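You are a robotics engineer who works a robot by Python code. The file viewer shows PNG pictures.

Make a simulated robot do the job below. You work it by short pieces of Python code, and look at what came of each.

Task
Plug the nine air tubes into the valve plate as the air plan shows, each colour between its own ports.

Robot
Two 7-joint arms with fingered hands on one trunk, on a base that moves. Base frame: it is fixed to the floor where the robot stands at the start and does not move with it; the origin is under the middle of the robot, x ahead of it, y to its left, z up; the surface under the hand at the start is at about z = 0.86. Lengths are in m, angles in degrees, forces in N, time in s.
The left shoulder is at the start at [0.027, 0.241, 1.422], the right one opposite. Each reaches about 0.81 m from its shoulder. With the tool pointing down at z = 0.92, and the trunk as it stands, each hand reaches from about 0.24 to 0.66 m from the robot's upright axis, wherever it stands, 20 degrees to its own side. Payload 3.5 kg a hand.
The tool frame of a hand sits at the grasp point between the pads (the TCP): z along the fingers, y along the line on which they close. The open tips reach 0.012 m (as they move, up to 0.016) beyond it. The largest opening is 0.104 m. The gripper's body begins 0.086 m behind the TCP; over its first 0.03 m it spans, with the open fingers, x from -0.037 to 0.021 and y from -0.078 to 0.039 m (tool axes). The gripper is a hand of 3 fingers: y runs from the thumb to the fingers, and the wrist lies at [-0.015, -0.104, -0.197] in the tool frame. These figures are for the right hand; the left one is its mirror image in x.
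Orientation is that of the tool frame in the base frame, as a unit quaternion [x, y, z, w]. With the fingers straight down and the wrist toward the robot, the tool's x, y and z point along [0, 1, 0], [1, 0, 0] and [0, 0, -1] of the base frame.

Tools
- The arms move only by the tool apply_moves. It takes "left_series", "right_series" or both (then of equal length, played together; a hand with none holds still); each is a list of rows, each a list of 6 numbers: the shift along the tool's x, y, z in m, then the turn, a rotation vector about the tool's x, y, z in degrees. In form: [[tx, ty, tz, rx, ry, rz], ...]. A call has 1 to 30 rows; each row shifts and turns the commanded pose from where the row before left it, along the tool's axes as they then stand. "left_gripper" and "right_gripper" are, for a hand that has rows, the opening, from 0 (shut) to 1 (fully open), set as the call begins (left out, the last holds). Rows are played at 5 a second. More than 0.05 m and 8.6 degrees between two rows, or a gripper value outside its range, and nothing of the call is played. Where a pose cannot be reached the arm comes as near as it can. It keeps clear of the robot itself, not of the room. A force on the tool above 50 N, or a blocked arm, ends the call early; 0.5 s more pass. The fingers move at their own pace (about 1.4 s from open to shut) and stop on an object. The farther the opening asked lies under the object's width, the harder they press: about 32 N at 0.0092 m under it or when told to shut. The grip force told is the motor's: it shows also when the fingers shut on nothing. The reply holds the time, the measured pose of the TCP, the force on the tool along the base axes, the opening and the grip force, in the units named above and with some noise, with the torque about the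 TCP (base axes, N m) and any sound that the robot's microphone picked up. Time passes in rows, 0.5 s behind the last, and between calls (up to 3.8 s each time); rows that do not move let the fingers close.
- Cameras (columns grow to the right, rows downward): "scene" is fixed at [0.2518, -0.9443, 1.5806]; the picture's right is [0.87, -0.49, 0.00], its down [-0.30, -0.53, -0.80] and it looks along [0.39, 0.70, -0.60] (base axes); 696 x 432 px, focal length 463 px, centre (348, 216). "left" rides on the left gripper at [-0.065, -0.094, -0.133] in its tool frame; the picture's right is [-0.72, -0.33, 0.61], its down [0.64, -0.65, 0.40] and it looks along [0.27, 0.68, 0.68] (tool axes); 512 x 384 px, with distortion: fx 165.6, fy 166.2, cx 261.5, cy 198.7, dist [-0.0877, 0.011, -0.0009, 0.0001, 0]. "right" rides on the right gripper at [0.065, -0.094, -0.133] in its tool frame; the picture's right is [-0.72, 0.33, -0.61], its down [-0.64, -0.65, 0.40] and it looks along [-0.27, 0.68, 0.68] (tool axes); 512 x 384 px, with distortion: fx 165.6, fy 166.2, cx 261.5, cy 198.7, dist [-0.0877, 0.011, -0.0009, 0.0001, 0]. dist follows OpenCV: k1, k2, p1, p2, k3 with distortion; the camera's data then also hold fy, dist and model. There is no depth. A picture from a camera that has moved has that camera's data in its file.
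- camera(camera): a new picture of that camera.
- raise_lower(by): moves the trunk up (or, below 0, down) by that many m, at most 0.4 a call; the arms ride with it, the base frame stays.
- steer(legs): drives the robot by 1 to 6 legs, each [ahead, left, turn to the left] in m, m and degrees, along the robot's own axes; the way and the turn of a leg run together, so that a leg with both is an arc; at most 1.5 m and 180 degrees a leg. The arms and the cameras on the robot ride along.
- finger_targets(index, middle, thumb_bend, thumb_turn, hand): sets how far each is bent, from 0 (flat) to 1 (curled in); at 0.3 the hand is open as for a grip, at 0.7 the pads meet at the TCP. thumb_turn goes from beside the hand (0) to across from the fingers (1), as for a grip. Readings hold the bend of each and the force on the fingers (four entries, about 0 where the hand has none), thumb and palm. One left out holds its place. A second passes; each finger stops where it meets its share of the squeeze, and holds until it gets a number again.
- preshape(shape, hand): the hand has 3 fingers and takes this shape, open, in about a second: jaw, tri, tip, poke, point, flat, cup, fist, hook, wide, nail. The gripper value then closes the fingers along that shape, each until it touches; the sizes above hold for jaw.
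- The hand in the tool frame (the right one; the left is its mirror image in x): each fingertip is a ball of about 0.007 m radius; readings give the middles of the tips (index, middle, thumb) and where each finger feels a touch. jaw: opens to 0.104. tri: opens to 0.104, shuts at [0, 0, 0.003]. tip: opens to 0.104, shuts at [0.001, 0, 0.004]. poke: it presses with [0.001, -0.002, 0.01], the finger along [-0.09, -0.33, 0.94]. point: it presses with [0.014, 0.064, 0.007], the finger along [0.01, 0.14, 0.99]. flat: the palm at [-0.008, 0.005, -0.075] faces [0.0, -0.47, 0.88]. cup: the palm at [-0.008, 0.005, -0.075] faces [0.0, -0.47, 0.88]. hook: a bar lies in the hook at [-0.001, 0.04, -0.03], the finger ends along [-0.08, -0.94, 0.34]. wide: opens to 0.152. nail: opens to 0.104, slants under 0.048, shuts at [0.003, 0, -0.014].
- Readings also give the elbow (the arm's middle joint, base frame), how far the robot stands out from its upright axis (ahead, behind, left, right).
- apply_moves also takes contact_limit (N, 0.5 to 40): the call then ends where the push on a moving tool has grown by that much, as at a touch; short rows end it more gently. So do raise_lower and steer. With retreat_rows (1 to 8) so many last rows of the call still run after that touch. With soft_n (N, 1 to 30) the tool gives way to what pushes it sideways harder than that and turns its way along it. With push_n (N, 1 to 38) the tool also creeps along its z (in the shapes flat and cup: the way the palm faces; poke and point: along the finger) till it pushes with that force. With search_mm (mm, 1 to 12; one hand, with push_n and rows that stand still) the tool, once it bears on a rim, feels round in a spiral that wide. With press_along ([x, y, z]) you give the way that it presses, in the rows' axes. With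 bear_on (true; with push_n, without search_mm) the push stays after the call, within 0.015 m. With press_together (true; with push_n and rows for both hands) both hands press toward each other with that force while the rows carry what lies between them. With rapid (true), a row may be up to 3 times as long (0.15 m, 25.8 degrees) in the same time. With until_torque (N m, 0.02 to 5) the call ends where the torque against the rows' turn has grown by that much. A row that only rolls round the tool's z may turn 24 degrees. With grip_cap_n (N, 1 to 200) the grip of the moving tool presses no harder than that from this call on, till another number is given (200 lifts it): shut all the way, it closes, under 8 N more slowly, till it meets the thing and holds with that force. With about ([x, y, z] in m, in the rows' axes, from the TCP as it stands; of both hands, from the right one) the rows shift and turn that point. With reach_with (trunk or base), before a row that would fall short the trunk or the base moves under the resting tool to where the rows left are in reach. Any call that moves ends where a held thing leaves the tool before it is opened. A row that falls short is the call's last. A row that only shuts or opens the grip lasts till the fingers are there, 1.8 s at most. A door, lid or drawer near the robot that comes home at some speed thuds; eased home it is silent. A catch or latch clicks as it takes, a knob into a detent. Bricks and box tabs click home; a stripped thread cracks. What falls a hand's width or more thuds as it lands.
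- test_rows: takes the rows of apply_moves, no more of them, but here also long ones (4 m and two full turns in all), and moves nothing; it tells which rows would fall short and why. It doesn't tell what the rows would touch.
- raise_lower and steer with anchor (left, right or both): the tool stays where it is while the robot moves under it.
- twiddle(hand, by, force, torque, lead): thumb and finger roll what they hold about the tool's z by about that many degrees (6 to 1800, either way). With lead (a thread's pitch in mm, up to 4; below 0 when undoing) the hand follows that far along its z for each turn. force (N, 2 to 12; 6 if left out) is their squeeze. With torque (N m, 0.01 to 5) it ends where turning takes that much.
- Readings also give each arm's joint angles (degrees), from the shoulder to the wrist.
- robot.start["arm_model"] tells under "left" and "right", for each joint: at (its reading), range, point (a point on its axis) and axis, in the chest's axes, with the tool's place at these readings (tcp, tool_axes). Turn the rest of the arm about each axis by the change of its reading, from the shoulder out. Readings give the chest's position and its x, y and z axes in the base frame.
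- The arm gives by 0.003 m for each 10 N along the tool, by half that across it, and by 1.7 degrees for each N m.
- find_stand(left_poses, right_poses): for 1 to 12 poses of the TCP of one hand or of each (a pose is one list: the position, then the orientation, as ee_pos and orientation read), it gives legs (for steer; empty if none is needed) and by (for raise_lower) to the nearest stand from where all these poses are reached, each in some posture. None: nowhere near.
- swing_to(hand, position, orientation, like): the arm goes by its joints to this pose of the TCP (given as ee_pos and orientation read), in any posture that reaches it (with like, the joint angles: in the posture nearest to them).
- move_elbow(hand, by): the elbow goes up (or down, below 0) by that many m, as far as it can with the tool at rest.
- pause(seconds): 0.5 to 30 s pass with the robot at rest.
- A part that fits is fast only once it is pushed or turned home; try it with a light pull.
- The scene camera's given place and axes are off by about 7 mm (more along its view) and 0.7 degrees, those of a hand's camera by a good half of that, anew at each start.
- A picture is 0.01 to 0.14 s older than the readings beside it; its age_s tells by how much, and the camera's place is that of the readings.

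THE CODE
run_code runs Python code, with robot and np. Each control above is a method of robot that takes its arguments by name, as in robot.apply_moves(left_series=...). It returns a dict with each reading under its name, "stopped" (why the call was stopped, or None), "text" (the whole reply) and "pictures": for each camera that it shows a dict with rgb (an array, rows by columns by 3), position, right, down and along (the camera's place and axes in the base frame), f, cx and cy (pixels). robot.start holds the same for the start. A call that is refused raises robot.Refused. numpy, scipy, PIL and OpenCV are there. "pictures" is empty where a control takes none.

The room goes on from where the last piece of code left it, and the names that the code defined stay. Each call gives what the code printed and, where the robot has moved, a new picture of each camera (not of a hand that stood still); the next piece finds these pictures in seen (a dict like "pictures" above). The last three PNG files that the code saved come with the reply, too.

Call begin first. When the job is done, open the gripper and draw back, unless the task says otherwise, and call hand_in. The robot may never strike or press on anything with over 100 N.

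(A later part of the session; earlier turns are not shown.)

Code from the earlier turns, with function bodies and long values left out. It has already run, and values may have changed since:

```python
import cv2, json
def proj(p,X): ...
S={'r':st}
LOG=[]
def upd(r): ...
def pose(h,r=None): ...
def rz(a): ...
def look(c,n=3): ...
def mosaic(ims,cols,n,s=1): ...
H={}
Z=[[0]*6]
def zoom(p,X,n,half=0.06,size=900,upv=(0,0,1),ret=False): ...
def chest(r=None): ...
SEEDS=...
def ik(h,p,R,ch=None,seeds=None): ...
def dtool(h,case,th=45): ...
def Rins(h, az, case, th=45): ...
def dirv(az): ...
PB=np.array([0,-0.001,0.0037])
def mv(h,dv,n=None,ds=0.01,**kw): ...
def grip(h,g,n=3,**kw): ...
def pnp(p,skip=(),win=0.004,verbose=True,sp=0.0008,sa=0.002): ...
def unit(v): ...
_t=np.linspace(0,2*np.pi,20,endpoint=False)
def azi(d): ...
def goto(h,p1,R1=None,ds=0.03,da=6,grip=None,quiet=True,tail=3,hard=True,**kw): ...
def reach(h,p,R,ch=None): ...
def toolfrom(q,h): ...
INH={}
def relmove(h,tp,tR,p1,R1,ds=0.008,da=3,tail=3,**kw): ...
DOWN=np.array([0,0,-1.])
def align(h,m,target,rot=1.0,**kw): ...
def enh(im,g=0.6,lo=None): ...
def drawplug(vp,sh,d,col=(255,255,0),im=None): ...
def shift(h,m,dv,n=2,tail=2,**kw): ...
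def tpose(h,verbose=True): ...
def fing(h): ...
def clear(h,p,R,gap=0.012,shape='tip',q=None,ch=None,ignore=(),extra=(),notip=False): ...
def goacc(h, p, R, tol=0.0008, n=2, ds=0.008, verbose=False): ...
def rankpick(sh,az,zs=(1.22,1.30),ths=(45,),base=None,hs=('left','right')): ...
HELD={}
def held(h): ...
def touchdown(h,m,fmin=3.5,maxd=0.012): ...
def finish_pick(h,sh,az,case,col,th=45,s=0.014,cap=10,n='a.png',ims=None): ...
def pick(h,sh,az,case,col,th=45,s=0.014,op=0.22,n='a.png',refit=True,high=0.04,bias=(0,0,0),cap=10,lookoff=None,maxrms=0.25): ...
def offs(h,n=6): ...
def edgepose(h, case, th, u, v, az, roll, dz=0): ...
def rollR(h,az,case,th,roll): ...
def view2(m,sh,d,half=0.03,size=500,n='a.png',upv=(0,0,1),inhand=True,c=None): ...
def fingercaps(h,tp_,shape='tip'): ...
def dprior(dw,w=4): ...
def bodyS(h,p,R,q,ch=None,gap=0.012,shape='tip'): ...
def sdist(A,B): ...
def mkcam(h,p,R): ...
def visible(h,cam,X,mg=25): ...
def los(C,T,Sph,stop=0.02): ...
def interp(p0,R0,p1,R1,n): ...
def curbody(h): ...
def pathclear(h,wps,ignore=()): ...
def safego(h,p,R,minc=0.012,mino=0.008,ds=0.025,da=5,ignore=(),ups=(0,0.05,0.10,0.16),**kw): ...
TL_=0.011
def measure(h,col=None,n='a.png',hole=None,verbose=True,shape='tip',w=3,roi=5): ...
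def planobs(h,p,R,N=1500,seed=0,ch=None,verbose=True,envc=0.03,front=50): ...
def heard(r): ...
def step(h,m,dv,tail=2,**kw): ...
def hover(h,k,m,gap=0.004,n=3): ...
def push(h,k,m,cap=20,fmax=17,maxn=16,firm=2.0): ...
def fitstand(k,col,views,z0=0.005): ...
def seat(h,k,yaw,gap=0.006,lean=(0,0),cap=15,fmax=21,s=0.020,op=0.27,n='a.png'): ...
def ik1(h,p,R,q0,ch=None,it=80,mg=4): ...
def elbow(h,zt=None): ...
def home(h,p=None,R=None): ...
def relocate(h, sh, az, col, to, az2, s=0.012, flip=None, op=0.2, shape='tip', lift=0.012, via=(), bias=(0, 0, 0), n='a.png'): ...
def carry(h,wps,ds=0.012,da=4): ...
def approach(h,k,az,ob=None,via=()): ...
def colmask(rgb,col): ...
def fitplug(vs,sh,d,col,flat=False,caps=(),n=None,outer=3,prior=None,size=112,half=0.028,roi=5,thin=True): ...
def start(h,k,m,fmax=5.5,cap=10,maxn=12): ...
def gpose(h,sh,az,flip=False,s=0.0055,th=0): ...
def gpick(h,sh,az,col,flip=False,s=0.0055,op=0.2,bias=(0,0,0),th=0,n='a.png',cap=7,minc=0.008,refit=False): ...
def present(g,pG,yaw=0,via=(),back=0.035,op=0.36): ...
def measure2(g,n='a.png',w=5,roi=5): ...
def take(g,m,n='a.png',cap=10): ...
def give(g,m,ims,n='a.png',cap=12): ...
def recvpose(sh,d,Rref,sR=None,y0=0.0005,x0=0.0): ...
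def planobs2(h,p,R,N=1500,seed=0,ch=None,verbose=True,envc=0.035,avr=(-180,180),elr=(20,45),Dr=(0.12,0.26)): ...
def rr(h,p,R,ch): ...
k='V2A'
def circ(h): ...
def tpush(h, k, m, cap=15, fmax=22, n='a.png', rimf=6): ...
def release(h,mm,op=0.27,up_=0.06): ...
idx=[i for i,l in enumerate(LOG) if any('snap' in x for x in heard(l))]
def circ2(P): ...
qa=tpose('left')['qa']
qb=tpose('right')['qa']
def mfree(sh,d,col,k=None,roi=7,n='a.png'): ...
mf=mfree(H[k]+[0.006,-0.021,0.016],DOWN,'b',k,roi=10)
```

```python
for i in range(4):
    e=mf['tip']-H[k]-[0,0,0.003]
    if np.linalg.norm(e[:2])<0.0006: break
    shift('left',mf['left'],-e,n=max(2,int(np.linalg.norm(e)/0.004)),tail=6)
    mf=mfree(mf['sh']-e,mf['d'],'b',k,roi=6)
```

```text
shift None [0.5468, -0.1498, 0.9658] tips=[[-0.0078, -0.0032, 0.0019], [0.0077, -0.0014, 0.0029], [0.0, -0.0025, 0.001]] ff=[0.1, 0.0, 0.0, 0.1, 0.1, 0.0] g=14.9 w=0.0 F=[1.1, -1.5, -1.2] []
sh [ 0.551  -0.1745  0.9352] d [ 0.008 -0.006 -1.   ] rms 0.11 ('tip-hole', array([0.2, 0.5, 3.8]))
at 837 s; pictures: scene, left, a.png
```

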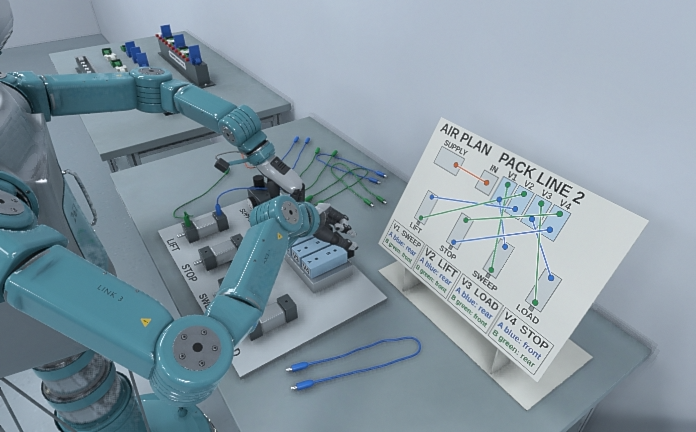

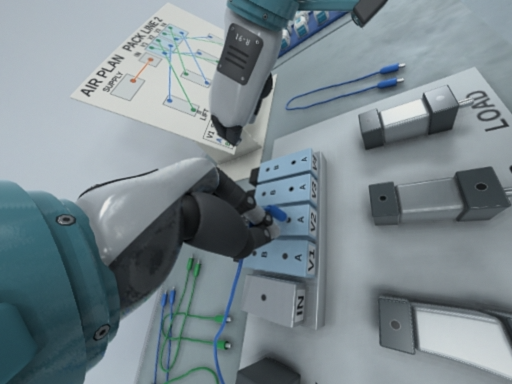

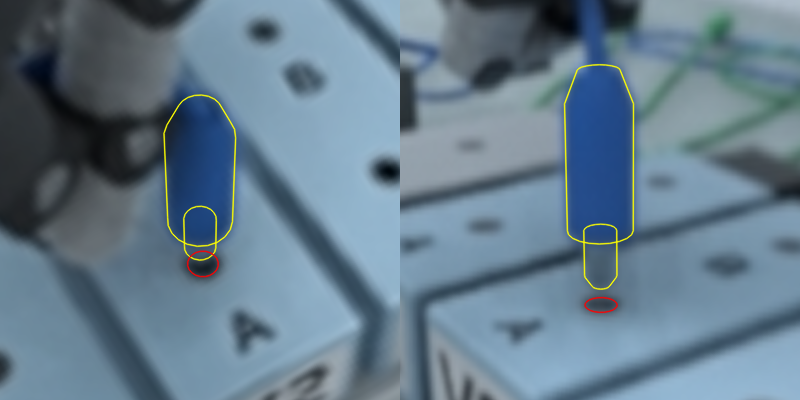

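```python
ims=[]
for dz in(0.006,0.002,0.002):
    shift('left',mf['left'],[0,0,-dz],n=int(dz/0.002),tail=3)
    mf=mfree(mf['sh']-[0,0,dz*0.7],mf['d'],'b',k,roi=6,n=None); ims+=mf['ims']
    if mf['d'][2]>-0.985: break
mosaic(ims,2,'a.png')
```

```text
shift None [0.5467, -0.1499, 0.9605] tips=[[-0.0078, -0.0032, 0.0019], [0.0077, -0.0014, 0.0029], [0.0, -0.0025, 0.001]] ff=[0.0, 0.0, 0.1, 0.0, 0.1, 0.0] g=15.1 w=0.0 F=[0.8, -0.2, -1.0] []
sh [ 0.5423 -0.1746  0.9311] d [-0.249  0.033 -0.968] rms 0.10 ('tip-hole', array([-11.3,   0.8,   0. ]))
at 844 s; pictures: scene, left, a.png
```

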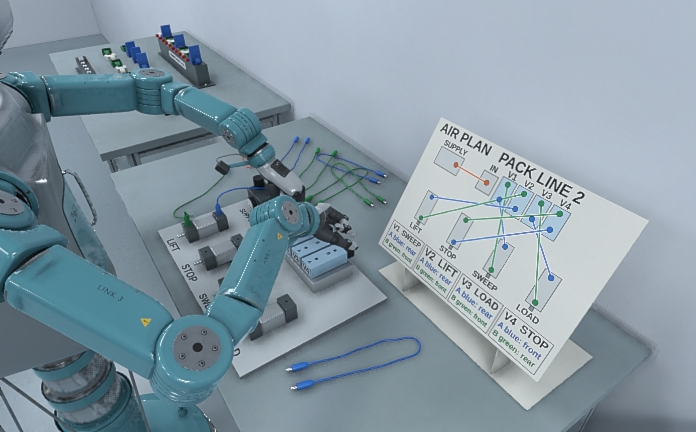

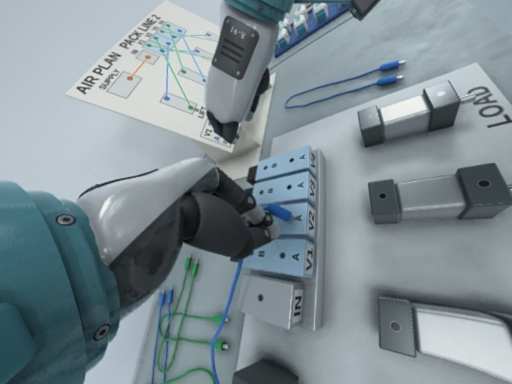

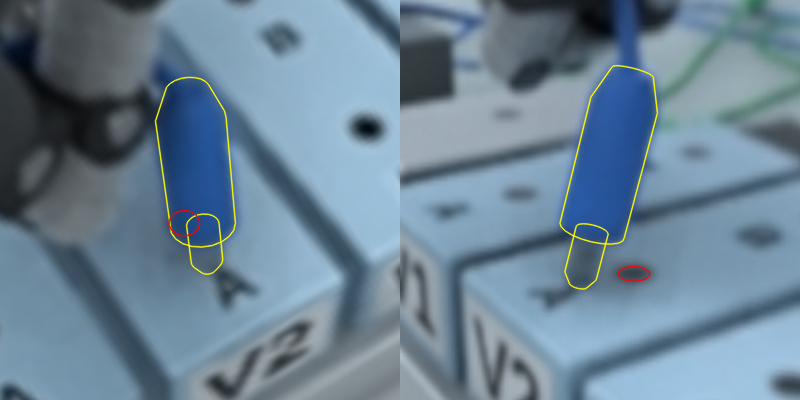

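```python
shift('left',mf['left'],[0,0,0.005],n=2,tail=8)
mf=mfree(H[k]+[0,0,0.014],DOWN,'b',k,roi=6,n=None)
for i in range(3):
    e=mf['tip']-H[k]-[0,0,0.002]
    if np.linalg.norm(e[:2])<0.0004: break
    step('left',mf['left'],-e,tail=6)
    mf=mfree(mf['sh']-e,mf['d'],'b',k,roi=5,n=None)
ims=[]
for i in range(8):
    step('left',mf['left'],[0,0,-0.001],tail=3)
    mf=mfree(mf['sh']-[0,0,0.0007],mf['d'],'b',k,roi=5,n=None); ims+=mf['ims']; print('   hand',np.round((mf['left']['tp']-H[k])*1e3,1))
    if mf['d'][2]>-0.993: break
mosaic(ims[-8:],4,'a.png')
```

```text
shift None [0.5471, -0.1484, 0.9649] tips=[[-0.0078, -0.0032, 0.0019], [0.0077, -0.0014, 0.0029], [0.0, -0.0025, 0.001]] ff=[0.0, 0.0, 0.0, 0.0, 0.1, 0.0] g=14.8 w=0.0 F=[-0.3, -0.2, 0.4] []
sh [ 0.5515 -0.1742  0.9336] d [ 0.017  0.004 -1.   ] rms 0.10 ('tip-hole', array([0.9, 0.9, 2.2]))
sh [ 0.5509 -0.1751  0.9335] d [ 0.01  -0.001 -1.   ] rms 0.11 ('tip-hole', array([ 0.2, -0.1,  2.1]))
sh [ 0.5509 -0.1751  0.9324] d [ 0.01   0.001 -1.   ] rms 0.11 ('tip-hole', array([ 0.2, -0.1,  1. ]))
   hand [-5.3 25.2 43.9]
sh [ 0.5509 -0.175   0.9313] d [ 0.016  0.008 -1.   ] rms 0.10 ('tip-hole', array([ 0.3,  0.1, -0.1]))
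   hand [-5.3 25.1 43. ]
sh [ 0.5506 -0.1727  0.9307] d [-0.     0.118 -0.993] rms 0.10 ('tip-hole', array([-0.2,  3.6, -0.6]))
   hand [-5.3 25.1 41.6]
sh [ 0.5507 -0.173   0.9307] d [ 0.007  0.146 -0.989] rms 0.10 ('tip-hole', array([-0.1,  3.7, -0.6]))
   hand [-5.3 25.  40.6]
at 881 s; pictures: scene, a.png
```

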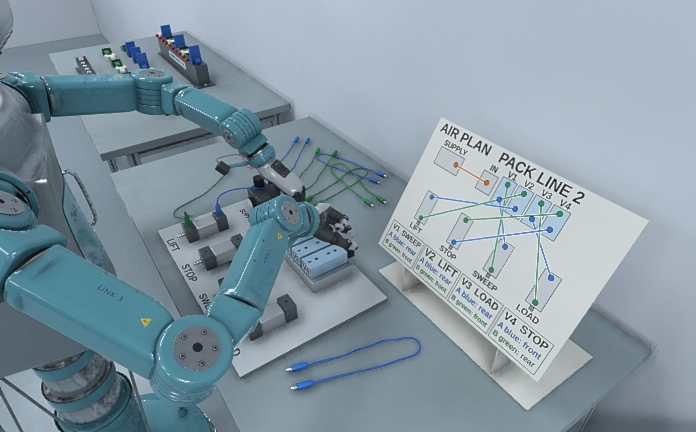

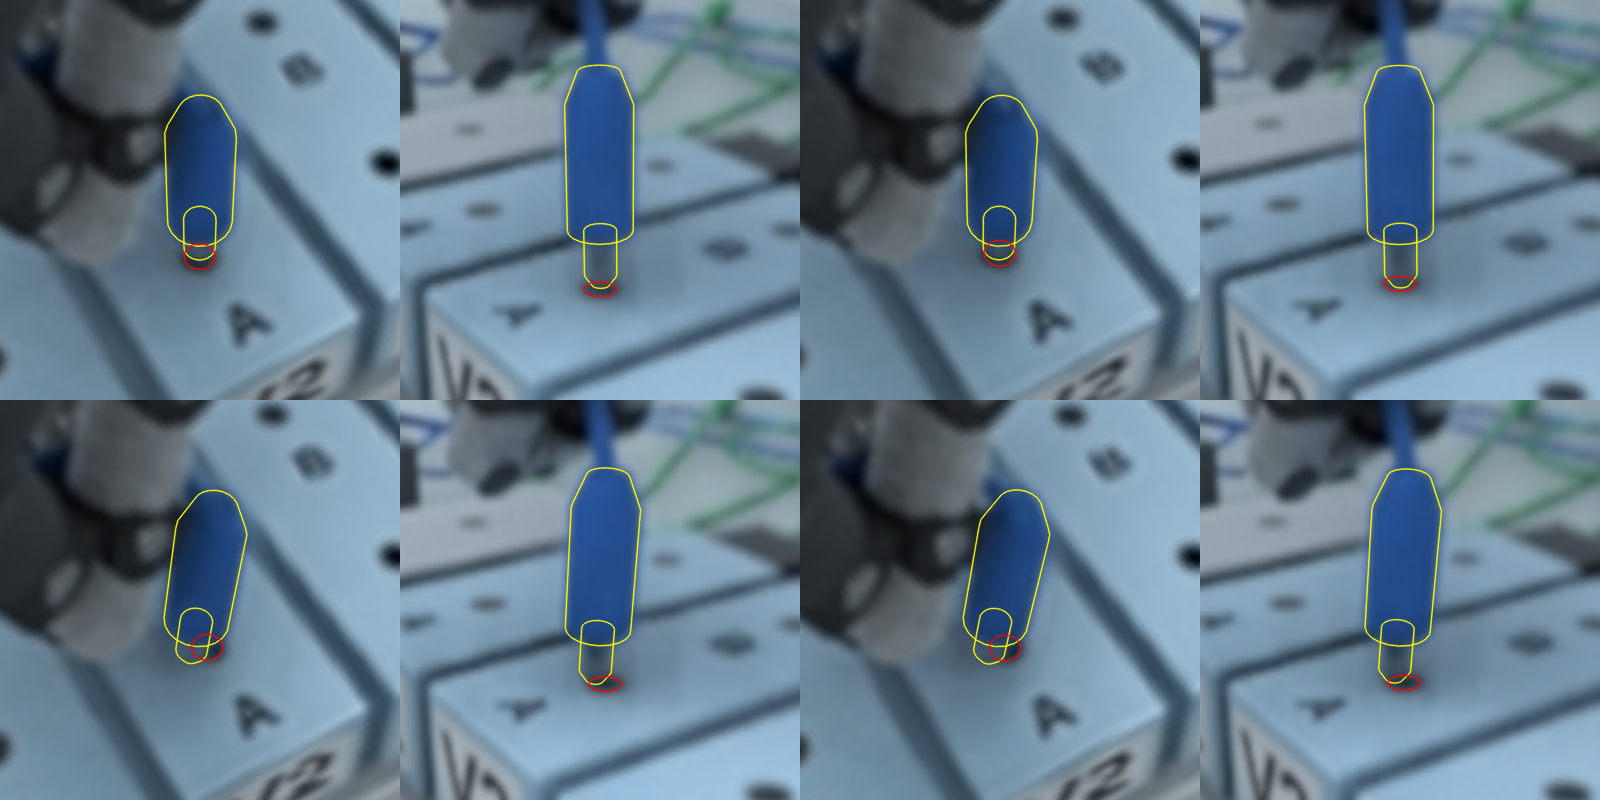

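```python
shift('left',mf['left'],[0,0,0.008],n=3,tail=6)
mf=mfree(H[k]+[0,0,0.016],DOWN,'b',k,roi=6,n=None)
B=curbody('left')
for th in(45,35,25):
    out=[]
    for az in(20,40,60,80,100):
        R=Rins('right',az,2,th); c=mf['sh']+[0,0,0.012]; p=c-R@PB
        b=ik('right',p,R,chest(),seeds=[S['r']['right_joint angles'],SEEDS[1]])
        if b is None: out.append(None); continue
        A=bodyS('right',p,R,b[0],chest(),0.025)
        out.append((az,int(b[1]),round(sdist(A,B)*1e3),clear('right',p-[0,0,0.012],R,0.025,q=b[0],ch=chest())))
    print(th,out)
print(PB)
```

```text
shift None [0.5456, -0.1509, 0.9685] tips=[[-0.0078, -0.0032, 0.0019], [0.0077, -0.0014, 0.0029], [0.0, -0.0025, 0.001]] ff=[0.0, 0.0, 0.0, 0.0, 0.0, 0.1] g=15.3 w=0.0 F=[0.1, 0.4, 0.5] []
sh [ 0.55   -0.1756  0.9371] d [ 0.008 -0.009 -1.   ] rms 0.11 ('tip-hole', array([-0.8, -0.7,  5.7]))
45 [(20, 15, -13, (9.8, 'tip', 'valves')), (40, 26, -34, (9.8, 'tip', 'valves')), (60, 28, 5, (9.8, 'tip', 'valves')), (80, 34, 8, (9.8, 'tip', 'valves')), (100, 47, 11, (9.8, 'tip', 'valves'))]
35 [(20, 18, -18, (9.7, 'tip', 'valves')), (40, 27, -8, (9.7, 'tip', 'valves')), (60, 28, 5, (9.7, 'tip', 'valves')), (80, 37, 8, (9.7, 'tip', 'valves')), (100, 52, 11, (9.7, 'tip', 'valves'))]
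25 [(20, 19, -2, (9.6, 'tip', 'valves')), (40, 25, 4, (9.6, 'tip', 'valves')), (60, 31, 5, (9.6, 'tip', 'valves')), (80, 40, 8, (9.6, 'tip', 'valves')), (100, 51, 11, (9.6, 'tip', 'valves'))]
[ 0.     -0.001   0.0037]
at 889 s; pictures: scene, left
```

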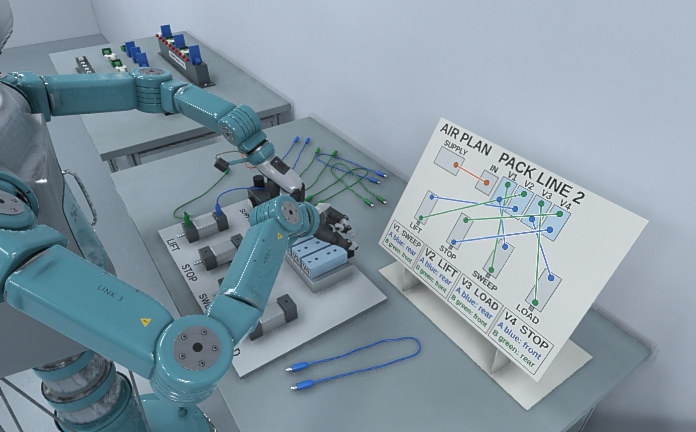

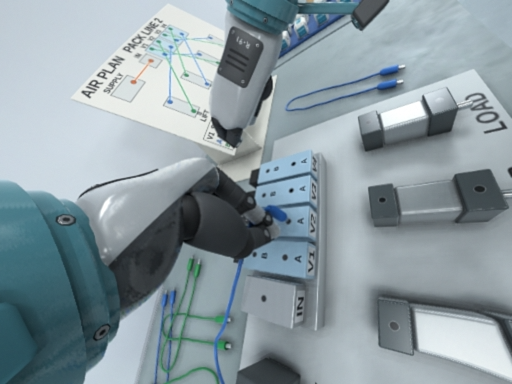

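```python
th=35; R=Rins('right',97,2,th); sP=0.013
grip('right',0.26,grip_cap_n=200)
p=mf['sh']-sP*mf['d']-R@PB
safego('right',p-0.05*R[:,2]+[0,0,0.005],R,mino=0.006)
mf=mfree(mf['sh'],mf['d'],'b',k,roi=6,n=None)
for back in(0.012,0,0):
    p=mf['sh']-sP*mf['d']-R@PB
    relmove('right',mf['right']['tp'],mf['right']['tR'],p-back*R[:,2],R,ds=0.005)
    mf=mfree(mf['sh'],mf['d'],'b',k,roi=5)
    print('plug in right frame',np.round((mf['right']['tR'].T@(mf['sh']-sP*mf['d']-mf['right']['tp'])-PB)*1e3,1))
print(fing('right'))
```

```text
sh [ 0.5499 -0.1755  0.9371] d [-0.005  0.001 -1.   ] rms 0.13 ('tip-hole', array([-1. , -0.5,  5.7]))
sh [ 0.5497 -0.1753  0.9372] d [-0.015  0.004 -1.   ] rms 0.14 ('tip-hole', array([-1.3, -0.2,  5.8]))
plug in right frame [-0.1 -0.4 11.7]
sh [ 0.5508 -0.1746  0.9377] d [ 0.041  0.026 -0.999] rms 0.20 ('tip-hole', array([0.4, 0.7, 6.4]))
plug in right frame [ 0.2 -0.3  0.7]
sh [ 0.551  -0.1748  0.9378] d [ 0.054  0.023 -0.998] rms 0.20 ('tip-hole', array([0.8, 0.5, 6.4]))
plug in right frame [-0.1  0.5  0. ]
tips=[[-0.0008, 0.0196, 0.0041], [-0.0108, -0.0038, -0.0486], [-0.0004, -0.0222, 0.002]] ff=[0.0, 0.0, 0.0, 0.0, 0.0, 0.0] g=0.1 w=0.0264 F=[0.4, 0.3, 0.0]
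at 921 s; pictures: scene, right, a.png
```

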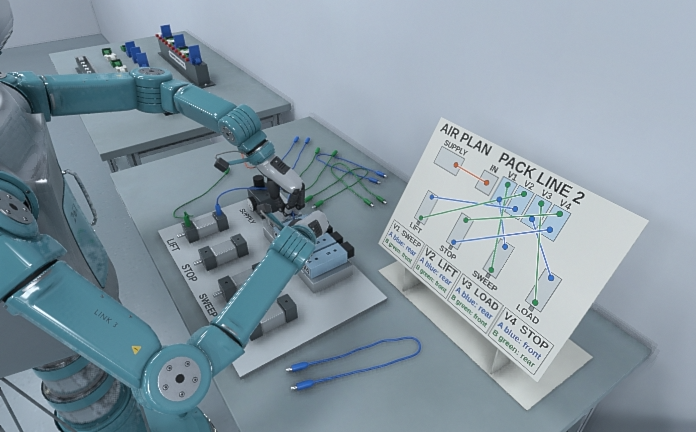

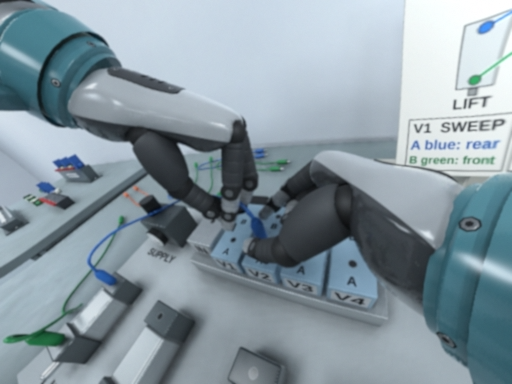

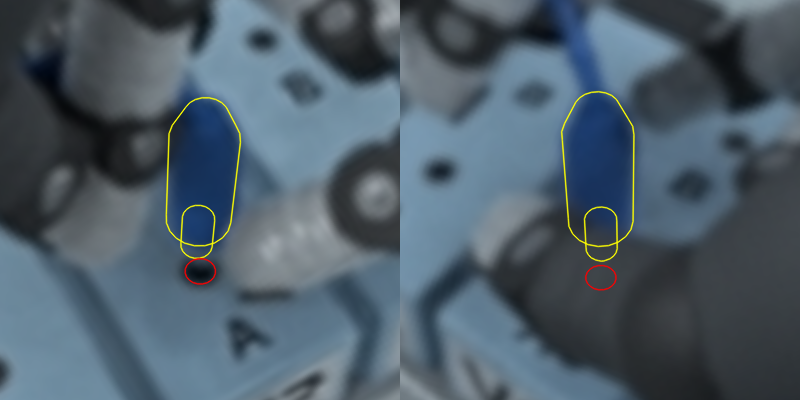

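```python
h='right'
grip(h,0.0,8,grip_cap_n=5); print(fing(h)); grip(h,0.0,2,grip_cap_n=8); print(fing(h))
d=dtool(h,2,th); INH[h]=(PB+sP*d,d); HELD[h]=dict(case=2,th=th,col='b'); HELD.pop('left',None)
offs(h,3)
m=measure(h,hole=k,w=6,roi=5)
```

```text
tips=[[0.0008, 0.008, 0.0042], [-0.0092, -0.004, -0.056], [-0.0002, -0.0144, 0.0032]] ff=[5.2, 0.1, 0.0, 0.0, 5.2, 0.0] g=4.6 w=0.0078 F=[-0.6, 0.5, 0.7]
tips=[[0.0008, 0.008, 0.0042], [-0.0096, -0.003, -0.0578], [0.0014, -0.0136, 0.0032]] ff=[7.7, 0.0, 0.0, 0.0, 7.6, 0.0] g=7.8 w=0.0076 F=[0.1, 0.0, 0.0]
contact offset mm (index,thumb) [ 0.1 -1.8] plug offset ~-1.8 gap 21.6 Tn [4.  1.6] Cn [3.9 3.4] Ty [ 5.3 -7.8] [7.8, 0.1, 0.1, 0.1, 7.6, 0.0]
pnp 10 10 d [-0.066  0.019 -0.998] rms 0.171 inhand [-11.2  -2.7  11.7] [-0.803 -0.062  0.592] ('tip-hole mm', array([-3.5,  0.1,  5.7]))
at 932 s; pictures: scene, right, a.png
```

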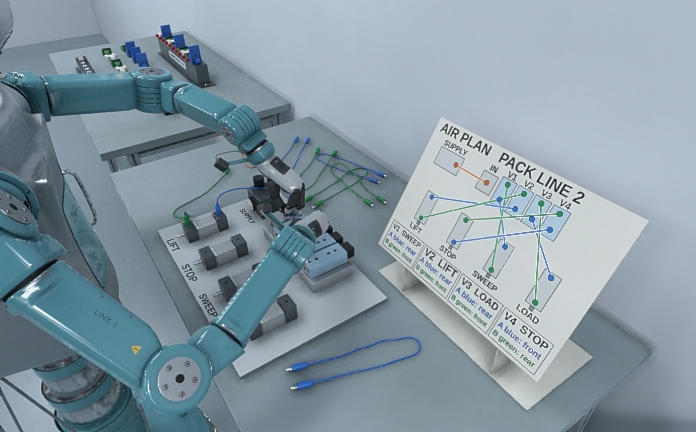

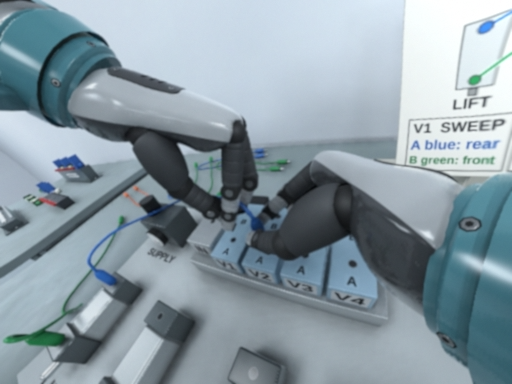

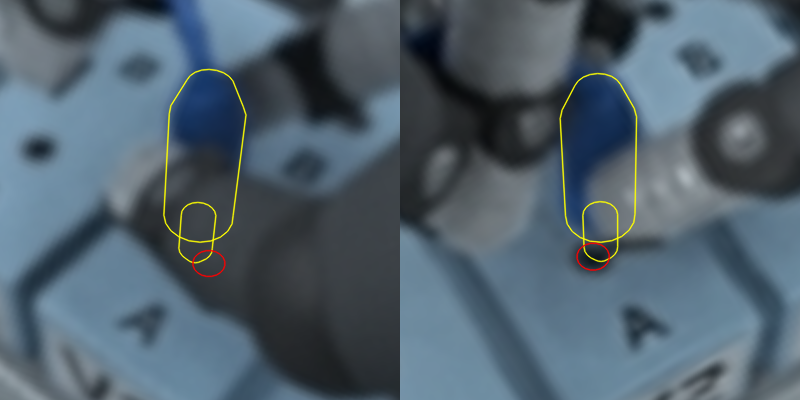

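```python
align(h,m,H[k]+[0,0,0.003],rot=0.8)
m=measure(h,hole=k,w=8,roi=4,n=None)
e=m['tip']-H[k]
if np.linalg.norm(e[:2])>0.0005:
    step(h,m,np.r_[-e[:2],0]); m=measure(h,hole=k,w=8,roi=4,n=None)
ims=list(m['ims']); s0,d0=INH[h]; F0=np.array(grip(h,0.0,4)[h+'_mean force']); print('F0',F0)
for i in range(12):
    r=step(h,m,[0,0,-0.001],tail=3); mm=tpose(h,False); F=np.array(r[h+'_mean force'])-F0
    print(np.round((mm['tp']+mm['tR']@(s0+TL_*d0)-H[k])*1e3,1),np.round(F,1),r[h+'_finger forces'][0],r[h+'_finger forces'][4],heard(r))
    if F[2]>3.0 or not held(h): break
m=measure(h,hole=k,w=6,roi=4,n=None); mosaic(ims+m['ims'],4,'a.png')
```

```text
pnp 11 10 d [-0.026 -0.005 -1.   ] rms 0.181 inhand [-11.1  -2.4  11.5] [-0.804 -0.077  0.59 ] ('tip-hole mm', array([-0.4, -0.2,  1.9]))
F0 [-0.36  0.2   0.48]
[-0.4 -0.1  0.9] [-0.  0. -0.] 8.2 8.1 []
[-0.3 -0.   0. ] [0.8 0.  0.1] 7.8 7.7 []
[-0.3 -0.  -0.9] [0.1 0.3 0.1] 7.7 7.6 []
[-0.3  0.  -1.5] [ 0.2 -0.1  1.3] 7.8 7.7 []
[-0.3 -0.  -1.7] [0.4 0.6 2.3] 8.0 7.8 []
[-0.2 -0.  -2. ] [0.  0.4 3.6] 8.1 7.8 []
pnp 12 8 d [-0.016 -0.055 -0.998] rms 0.135 inhand [-10.8  -3.7  10.8] [-0.833 -0.075  0.547] ('tip-hole mm', array([-1.3, -1.1, -1.5]))
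at 959 s; pictures: scene, right, a.png
```

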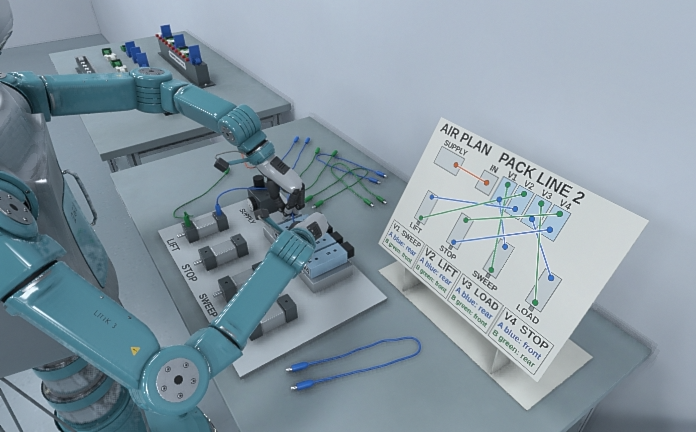

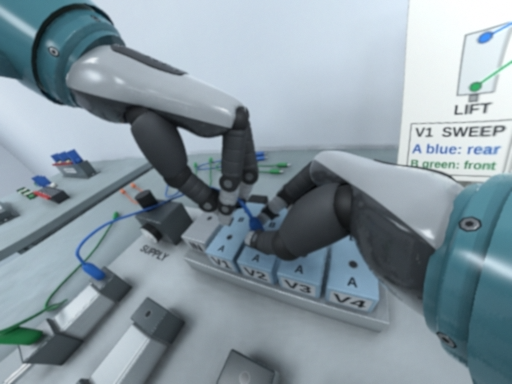

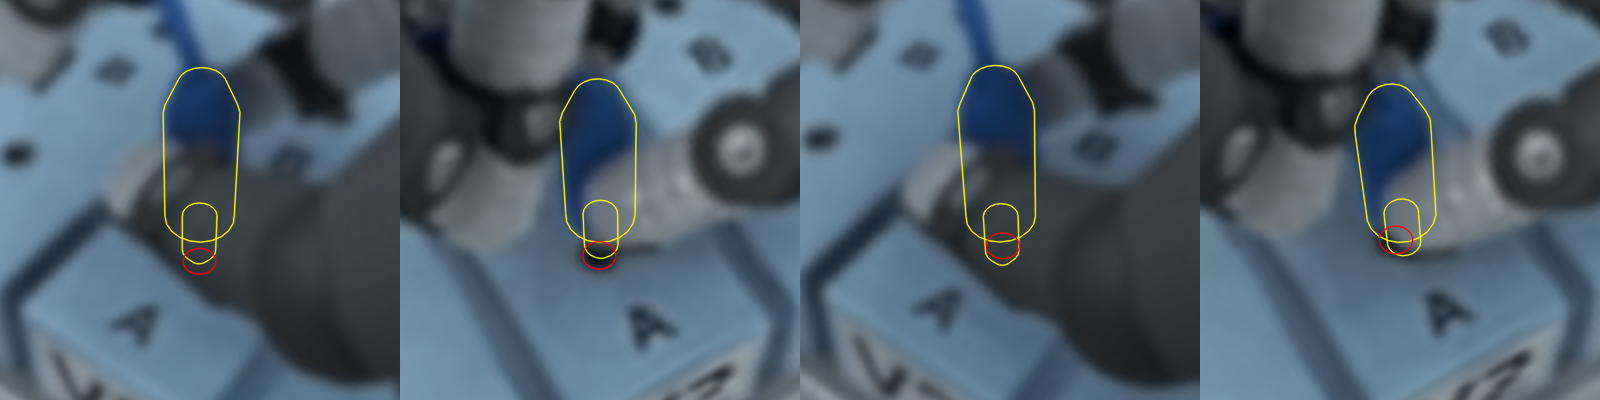

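```python
def peck(h,k,m,offsets,zup=0.0012,zdn=-0.0032,fok=1.3):
    s0,d0=INH[h]; tt=s0+TL_*d0; res=[]
    for o in offsets:
        mm=tpose(h,False); e=mm['tp']+mm['tR']@tt-H[k]
        Fz=S['r'][h+'_force'][2]
        if e[2]<zup-0.0007:
            step(h,mm,[0,0,zup-e[2]+max(0,Fz)*0.0005],tail=1); mm=tpose(h,False); e=mm['tp']+mm['tR']@tt-H[k]
        for j in range(3):
            dv=np.r_[np.array(o)*1e-3,zup]-e
            if np.linalg.norm(dv[:2])<0.00025 and abs(dv[2])<0.0005: break
            step(h,mm,dv,tail=1); mm=tpose(h,False); e=mm['tp']+mm['tR']@tt-H[k]
        F0=np.array(grip(h,0.0,3)[h+'_mean force'])
        r=upd(robot.apply_moves(**{h+'_series':[list(map(float,np.r_[mm['tR'].T@np.array([0,0,(zdn-e[2])/2]),0,0,0]))]*2+Z*4}))
        mm=tpose(h,False); e2=mm['tp']+mm['tR']@tt-H[k]; F=np.array(r[h+'_mean force'])-F0
        print(o,'from',np.round(e*1e3,1),'to',np.round(e2*1e3,1),'F',np.round(F,1),r[h+'_finger forces'][0]); res.append((o,e2,F))
        if not held(h): break
        if F[2]<fok and e2[2]<zdn+0.0007: print('in'); return True,res
    return False,res
step(h,m,[0,0,0.0055]); m=measure(h,hole=k,w=6,roi=4)
okk,res=peck(h,k,m,[(0,0),(1,0),(0.5,0.9),(-0.5,0.9),(-1,0),(-0.5,-0.9),(0.5,-0.9)])
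```

```text
pnp 12 9 d [-0.03  -0.062 -0.998] rms 0.147 inhand [-11.9  -3.3  10.8] [-0.835 -0.089  0.543] ('tip-hole mm', array([-2.2, -3.2,  2.3]))
(0, 0) from [ 0.7 -0.1  1.1] to [ 1.2  1.  -2.4] F [-0.2 -0.   2.7] 7.9
(1, 0) from [0.7 0.2 1.7] to [ 0.9  0.4 -2.6] F [-0.2 -0.   2.9] 7.5
(0.5, 0.9) from [0.8 0.4 1.2] to [ 0.8  0.4 -2.4] F [0.5 0.6 2.1] 7.7
(-0.5, 0.9) from [-1.   1.3  1. ] to [-0.2  1.3 -2.3] F [-0.3  0.1  1.2] 7.8
(-1, 0) from [-0.8  0.7  1.4] to [-0.6  0.7 -2.5] F [0.1 0.9 0.8] 7.7
(-0.5, -0.9) from [-0.5 -0.8  1.4] to [-1.  -0.2 -2.7] F [-0.   0.6  1.8] 7.9
(0.5, -0.9) from [ 0.7 -1.2  1.2] to [ 0.3 -0.1 -2.6] F [-0.2  0.1  0.1] 7.0
in
at 1061 s; pictures: scene, a.png
```

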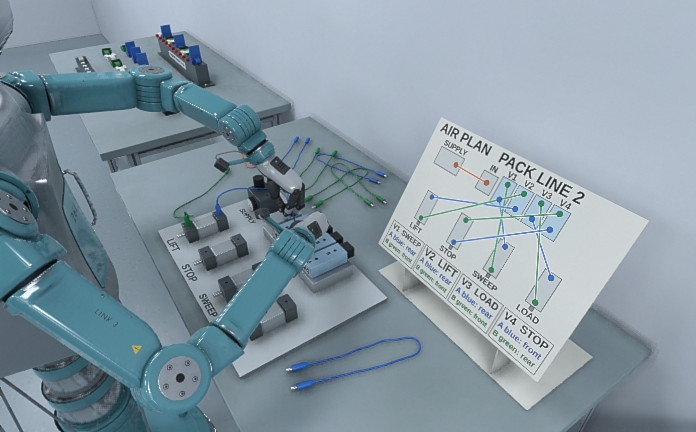

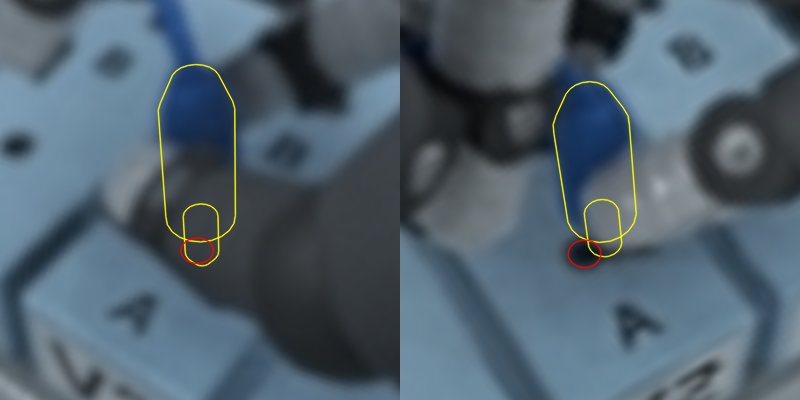

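```python
m=measure(h,hole=k,w=2,roi=7,n=None); print(fing(h))
mosaic(m['ims']+[enh(zoom(q,m['sh']+[0,0,0.004],None,0.03,400)['rgb']) for q in(m['qa'],m['qb'])],2,'a.png')
```

```text
pnp 11 9 d [-0.111 -0.066 -0.992] rms 0.210 inhand [-10.8  -4.9   9.3] [-0.823 -0.169  0.542] ('tip-hole mm', array([-2.3, -0.9, -0.9]))
tips=[[0.0024, 0.0082, 0.0051], [-0.0097, -0.0015, -0.0576], [0.001, -0.0117, 0.0034]] ff=[7.0, 0.0, 0.0, 0.1, 7.1, 0.0] g=7.7 w=0.0052 F=[0.2, 0.2, -0.6]
at 1065 s; pictures: a.png
```

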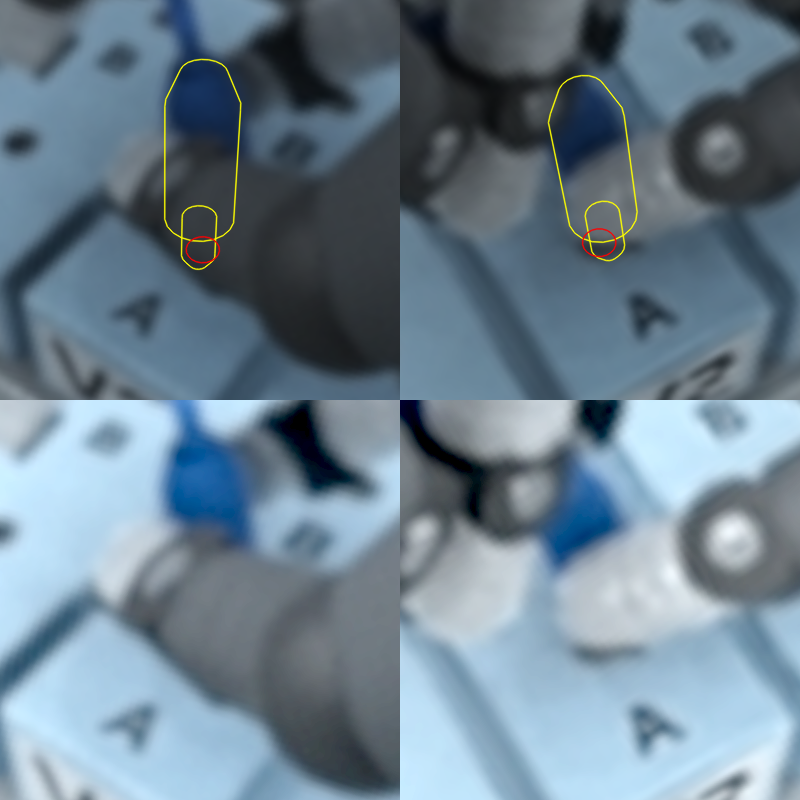

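```python
step('right',m,[0,0,0.005])
grip('right',0.26,4,grip_cap_n=200); HELD.pop('right',None)
upd(robot.apply_moves(right_series=[[0,0,-0.01,0,0,0]]*5+Z*2))
mf=mfree(H[k]+[-0.001,-0.0005,0.0167],DOWN,'b',k,roi=7)
pl,Rl=pose('left'); c=mf['sh']
dR=rz(-20); pl2=c+dR@(pl-c)+[-0.02,0,0.06]; Rl2=dR@Rl; c2=c+[-0.02,0,0.06]
print(reach('left',pl2,Rl2))
B=bodyS('left',pl2,Rl2,ik('left',pl2,Rl2,chest())[0],chest(),0.025,'tri')
for az in(90,100,110,120):
    R=Rins('right',az,2,0); p=c2+[0,0,0.0045]-R@PB
    b=ik('right',p,R,chest(),seeds=[S['r']['right_joint angles'],SEEDS[1]])
    A=bodyS('right',p,R,b[0],chest(),0.025)
    print(az,int(b[1]),np.round(b[0]),round(sdist(A,B)*1e3),clear('right',p,R,0.025,q=b[0],ch=chest()))
```

```text
sh [ 0.5476 -0.1815  0.9375] d [-0.093 -0.298 -0.95 ] rms 0.13 ('tip-hole', array([-4.3, -9.7,  6.6]))
36
90 47 [ 17.  25. -18.  95. 106. -35.  14.] 12 (44.4, 'palm', 'valves')
100 40 [ 22.  18. -10.  85. 104. -55.  11.] 10 (44.2, 'palm', 'valves')
110 39 [ 30.  17. -11.  74. 108. -68.   6.] 9 (43.6, 'palm', 'valves')
120 36 [ 40.  16. -15.  59. 111. -79.   0.] 8 (43.0, 'palm', 'valves')
at 1075 s; pictures: scene, right, a.png
```

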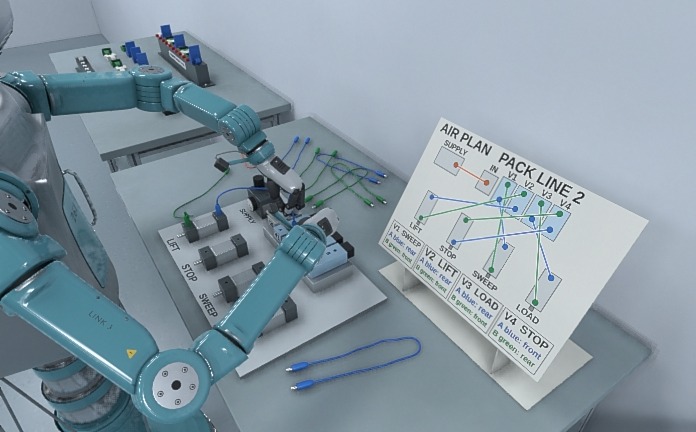

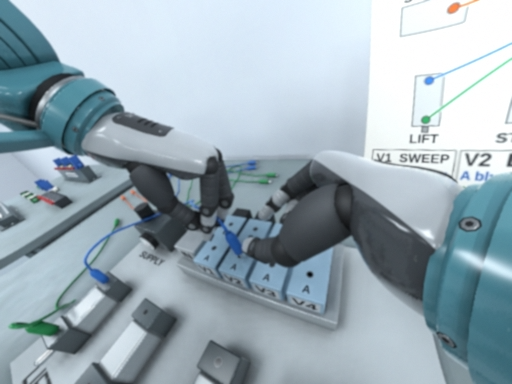

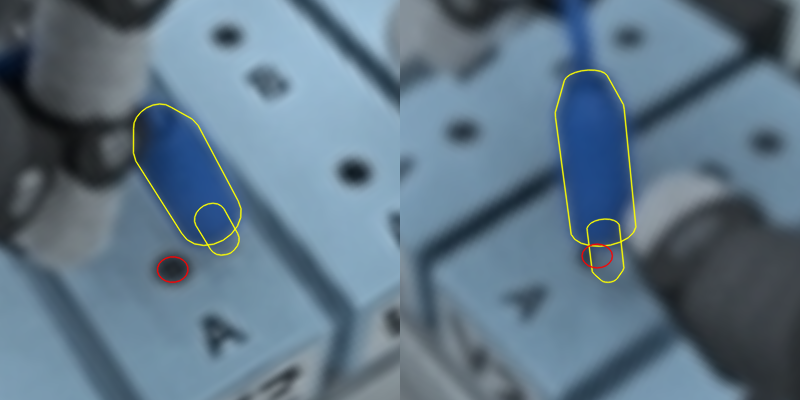

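```python
R=Rins('right',103,2,0); p=c2+[0,0,0.0045]-R@PB
pr_,Rr=pose('right'); goto('right',pr_-0.03*Rr[:,2]+[0,0,0.02],Rr,tail=0)
goto('left',pl2,Rl2,ds=0.006,da=2)
safego('right',p-0.05*R[:,2],R)
mf=mfree(c2,DOWN,'b',None,roi=12)
mf=mfree(mf['sh'],mf['d'],'b',None,roi=5)
print(mf['left']['tR'].T@(mf['sh']-mf['left']['tp']))
```

```text
sh [ 0.5289 -0.1901  1.0032] d [-0.21  -0.427 -0.88 ] rms 0.15 
sh [ 0.5289 -0.19    1.0033] d [-0.212 -0.428 -0.879] rms 0.15 
[-0.0209  0.0345  0.0248]
at 1093 s; pictures: scene, right, left, a.png
```

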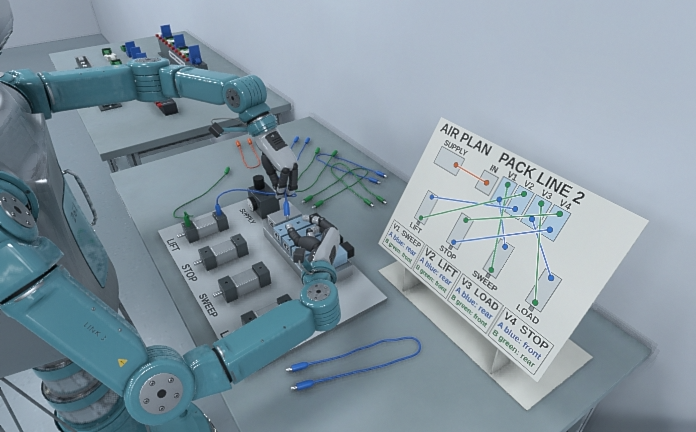

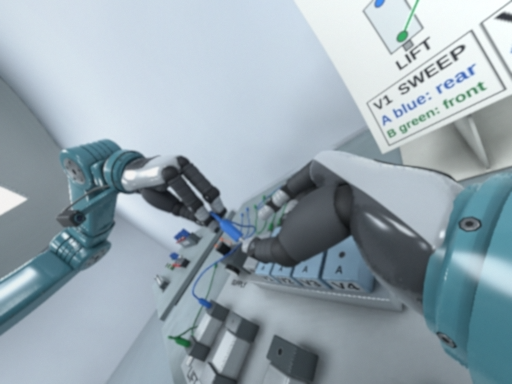

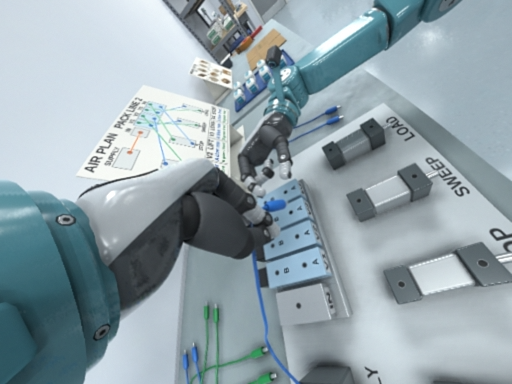

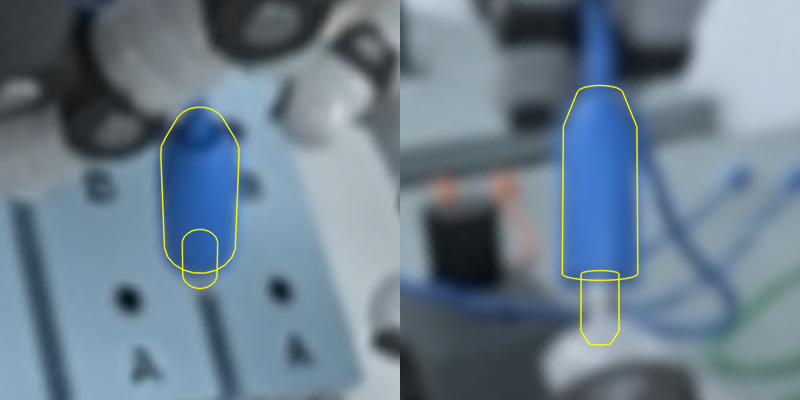

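```python
def airpinch(h,mf,z,col,s=0.0045,op=0.26,cap=7):
    z=unit(z)
    def tgt(mf):
        d=mf['d']; x=unit(d-(d@z)*z)*(-1 if h=='right' else 1); R=np.stack([x,np.cross(z,x),z],1)
        return mf['sh']-s*d-R@PB,R
    p,R=tgt(mf)
    relmove(h,mf[h]['tp'],mf[h]['tR'],p-0.02*z,R,ds=0.006)
    mf=mfree(mf['sh'],mf['d'],col,None,roi=5,n=None); p,R=tgt(mf)
    relmove(h,mf[h]['tp'],mf[h]['tR'],p,R,ds=0.005)
    mm=goacc(h,p,R,tol=0.0005,n=3)
    m2=mfree(mf['sh'],mf['d'],col,None,roi=4)
    print('plug in frame',np.round((m2[h]['tR'].T@(m2['sh']-s*m2['d']-m2[h]['tp'])-PB)*1e3,1))
    grip(h,0.0,8,grip_cap_n=5); grip(h,0.0,2,grip_cap_n=cap); print(fing(h))
    d=R.T@mf['d']; INH[h]=(PB+s*d,d); HELD[h]=dict(case=2,th=np.degrees(np.arcsin(d[2])),col=col); offs(h,3)
airpinch('right',mf,dirv(103),'b')
m=measure2('right')
```

```text
sh [ 0.529  -0.1903  1.0026] d [-0.168 -0.438 -0.883] rms 0.20 
sh [ 0.5283 -0.1901  1.0025] d [-0.22  -0.419 -0.881] rms 0.13 
plug in frame [ 0.7  0.6 -0.1]
tips=[[0.001, 0.0092, 0.0048], [-0.0084, -0.0019, -0.0577], [0.0, -0.0135, 0.0025]] ff=[5.9, 0.0, 0.0, 0.0, 5.4, 0.0] g=6.7 w=0.009 F=[0.1, 0.2, -0.4]
contact offset mm (index,thumb) [0.2 2.3] plug offset ~2.5 gap 22.9 Tn [4.2 4.9] Cn [4.  2.6] Ty [ 4.3 -7.9] [6.4, 0.1, 0.0, 0.1, 5.6, 0.1]
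pnp 4 20 rms 0.16 giver frame [-3.6 -1.6  2.7] [-0.925 -0.003 -0.379] | grip point in receiver frame [-16.3  26.1   7.5] [-0.298  0.355  0.886]
at 1125 s; pictures: scene, right, a.png
```

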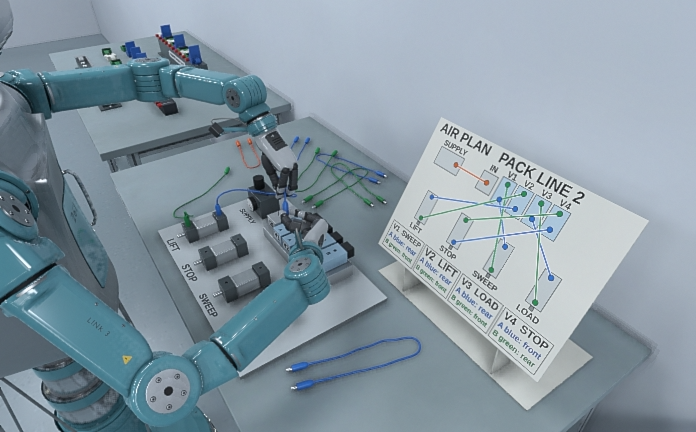

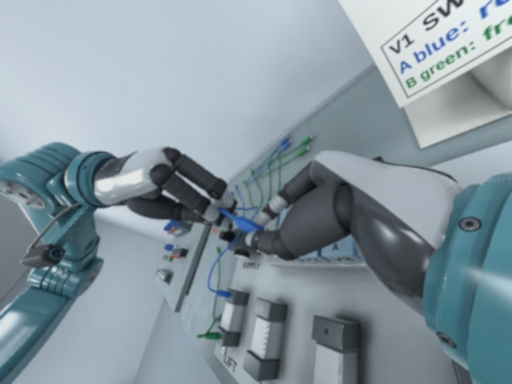

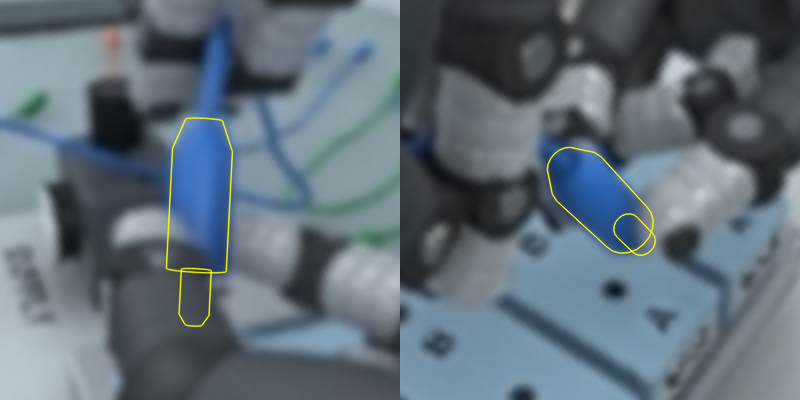

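```python
upd(robot.apply_moves(left_series=[[0.001,-0.005,-0.001,0,0,0]]*4))
grip('left',0.3,4,grip_cap_n=200)
upd(robot.apply_moves(left_series=[[0,0.001,-0.005,0,0,0]]*6+Z*2))
print(fing('right')); print(fing('left'))
m=measure2('right',n=None)
mosaic([zoom(q,m['sh']-0.03*m['d'],None,0.06,600)['rgb'] for q in(m['qa'],m['qb'])],2,'a.png')
```

```text
tips=[[0.0018, 0.0034, 0.0039], [-0.0091, -0.0032, -0.0581], [0.0004, -0.0061, 0.0024]] ff=[0.0, 0.0, 0.0, 0.0, 0.0, 0.1] g=7.0 w=0.0002 F=[-0.5, 0.2, -0.1]
tips=[[-0.0086, 0.0232, 0.0043], [0.0091, 0.0234, 0.0038], [-0.0002, -0.0225, 0.0029]] ff=[0.1, 0.1, 0.0, 0.0, 0.0, 0.1] g=0.1 w=0.0322 F=[0.3, -0.3, 0.3]
pnp 4 23 rms 0.15 giver frame [14.6 -1.1 11.1] [-0.988  0.01   0.152] | grip point in receiver frame [-13.9  43.5  22.9] [-0.236 -0.171  0.956]
at 1133 s; pictures: scene, right, left, a.png
```

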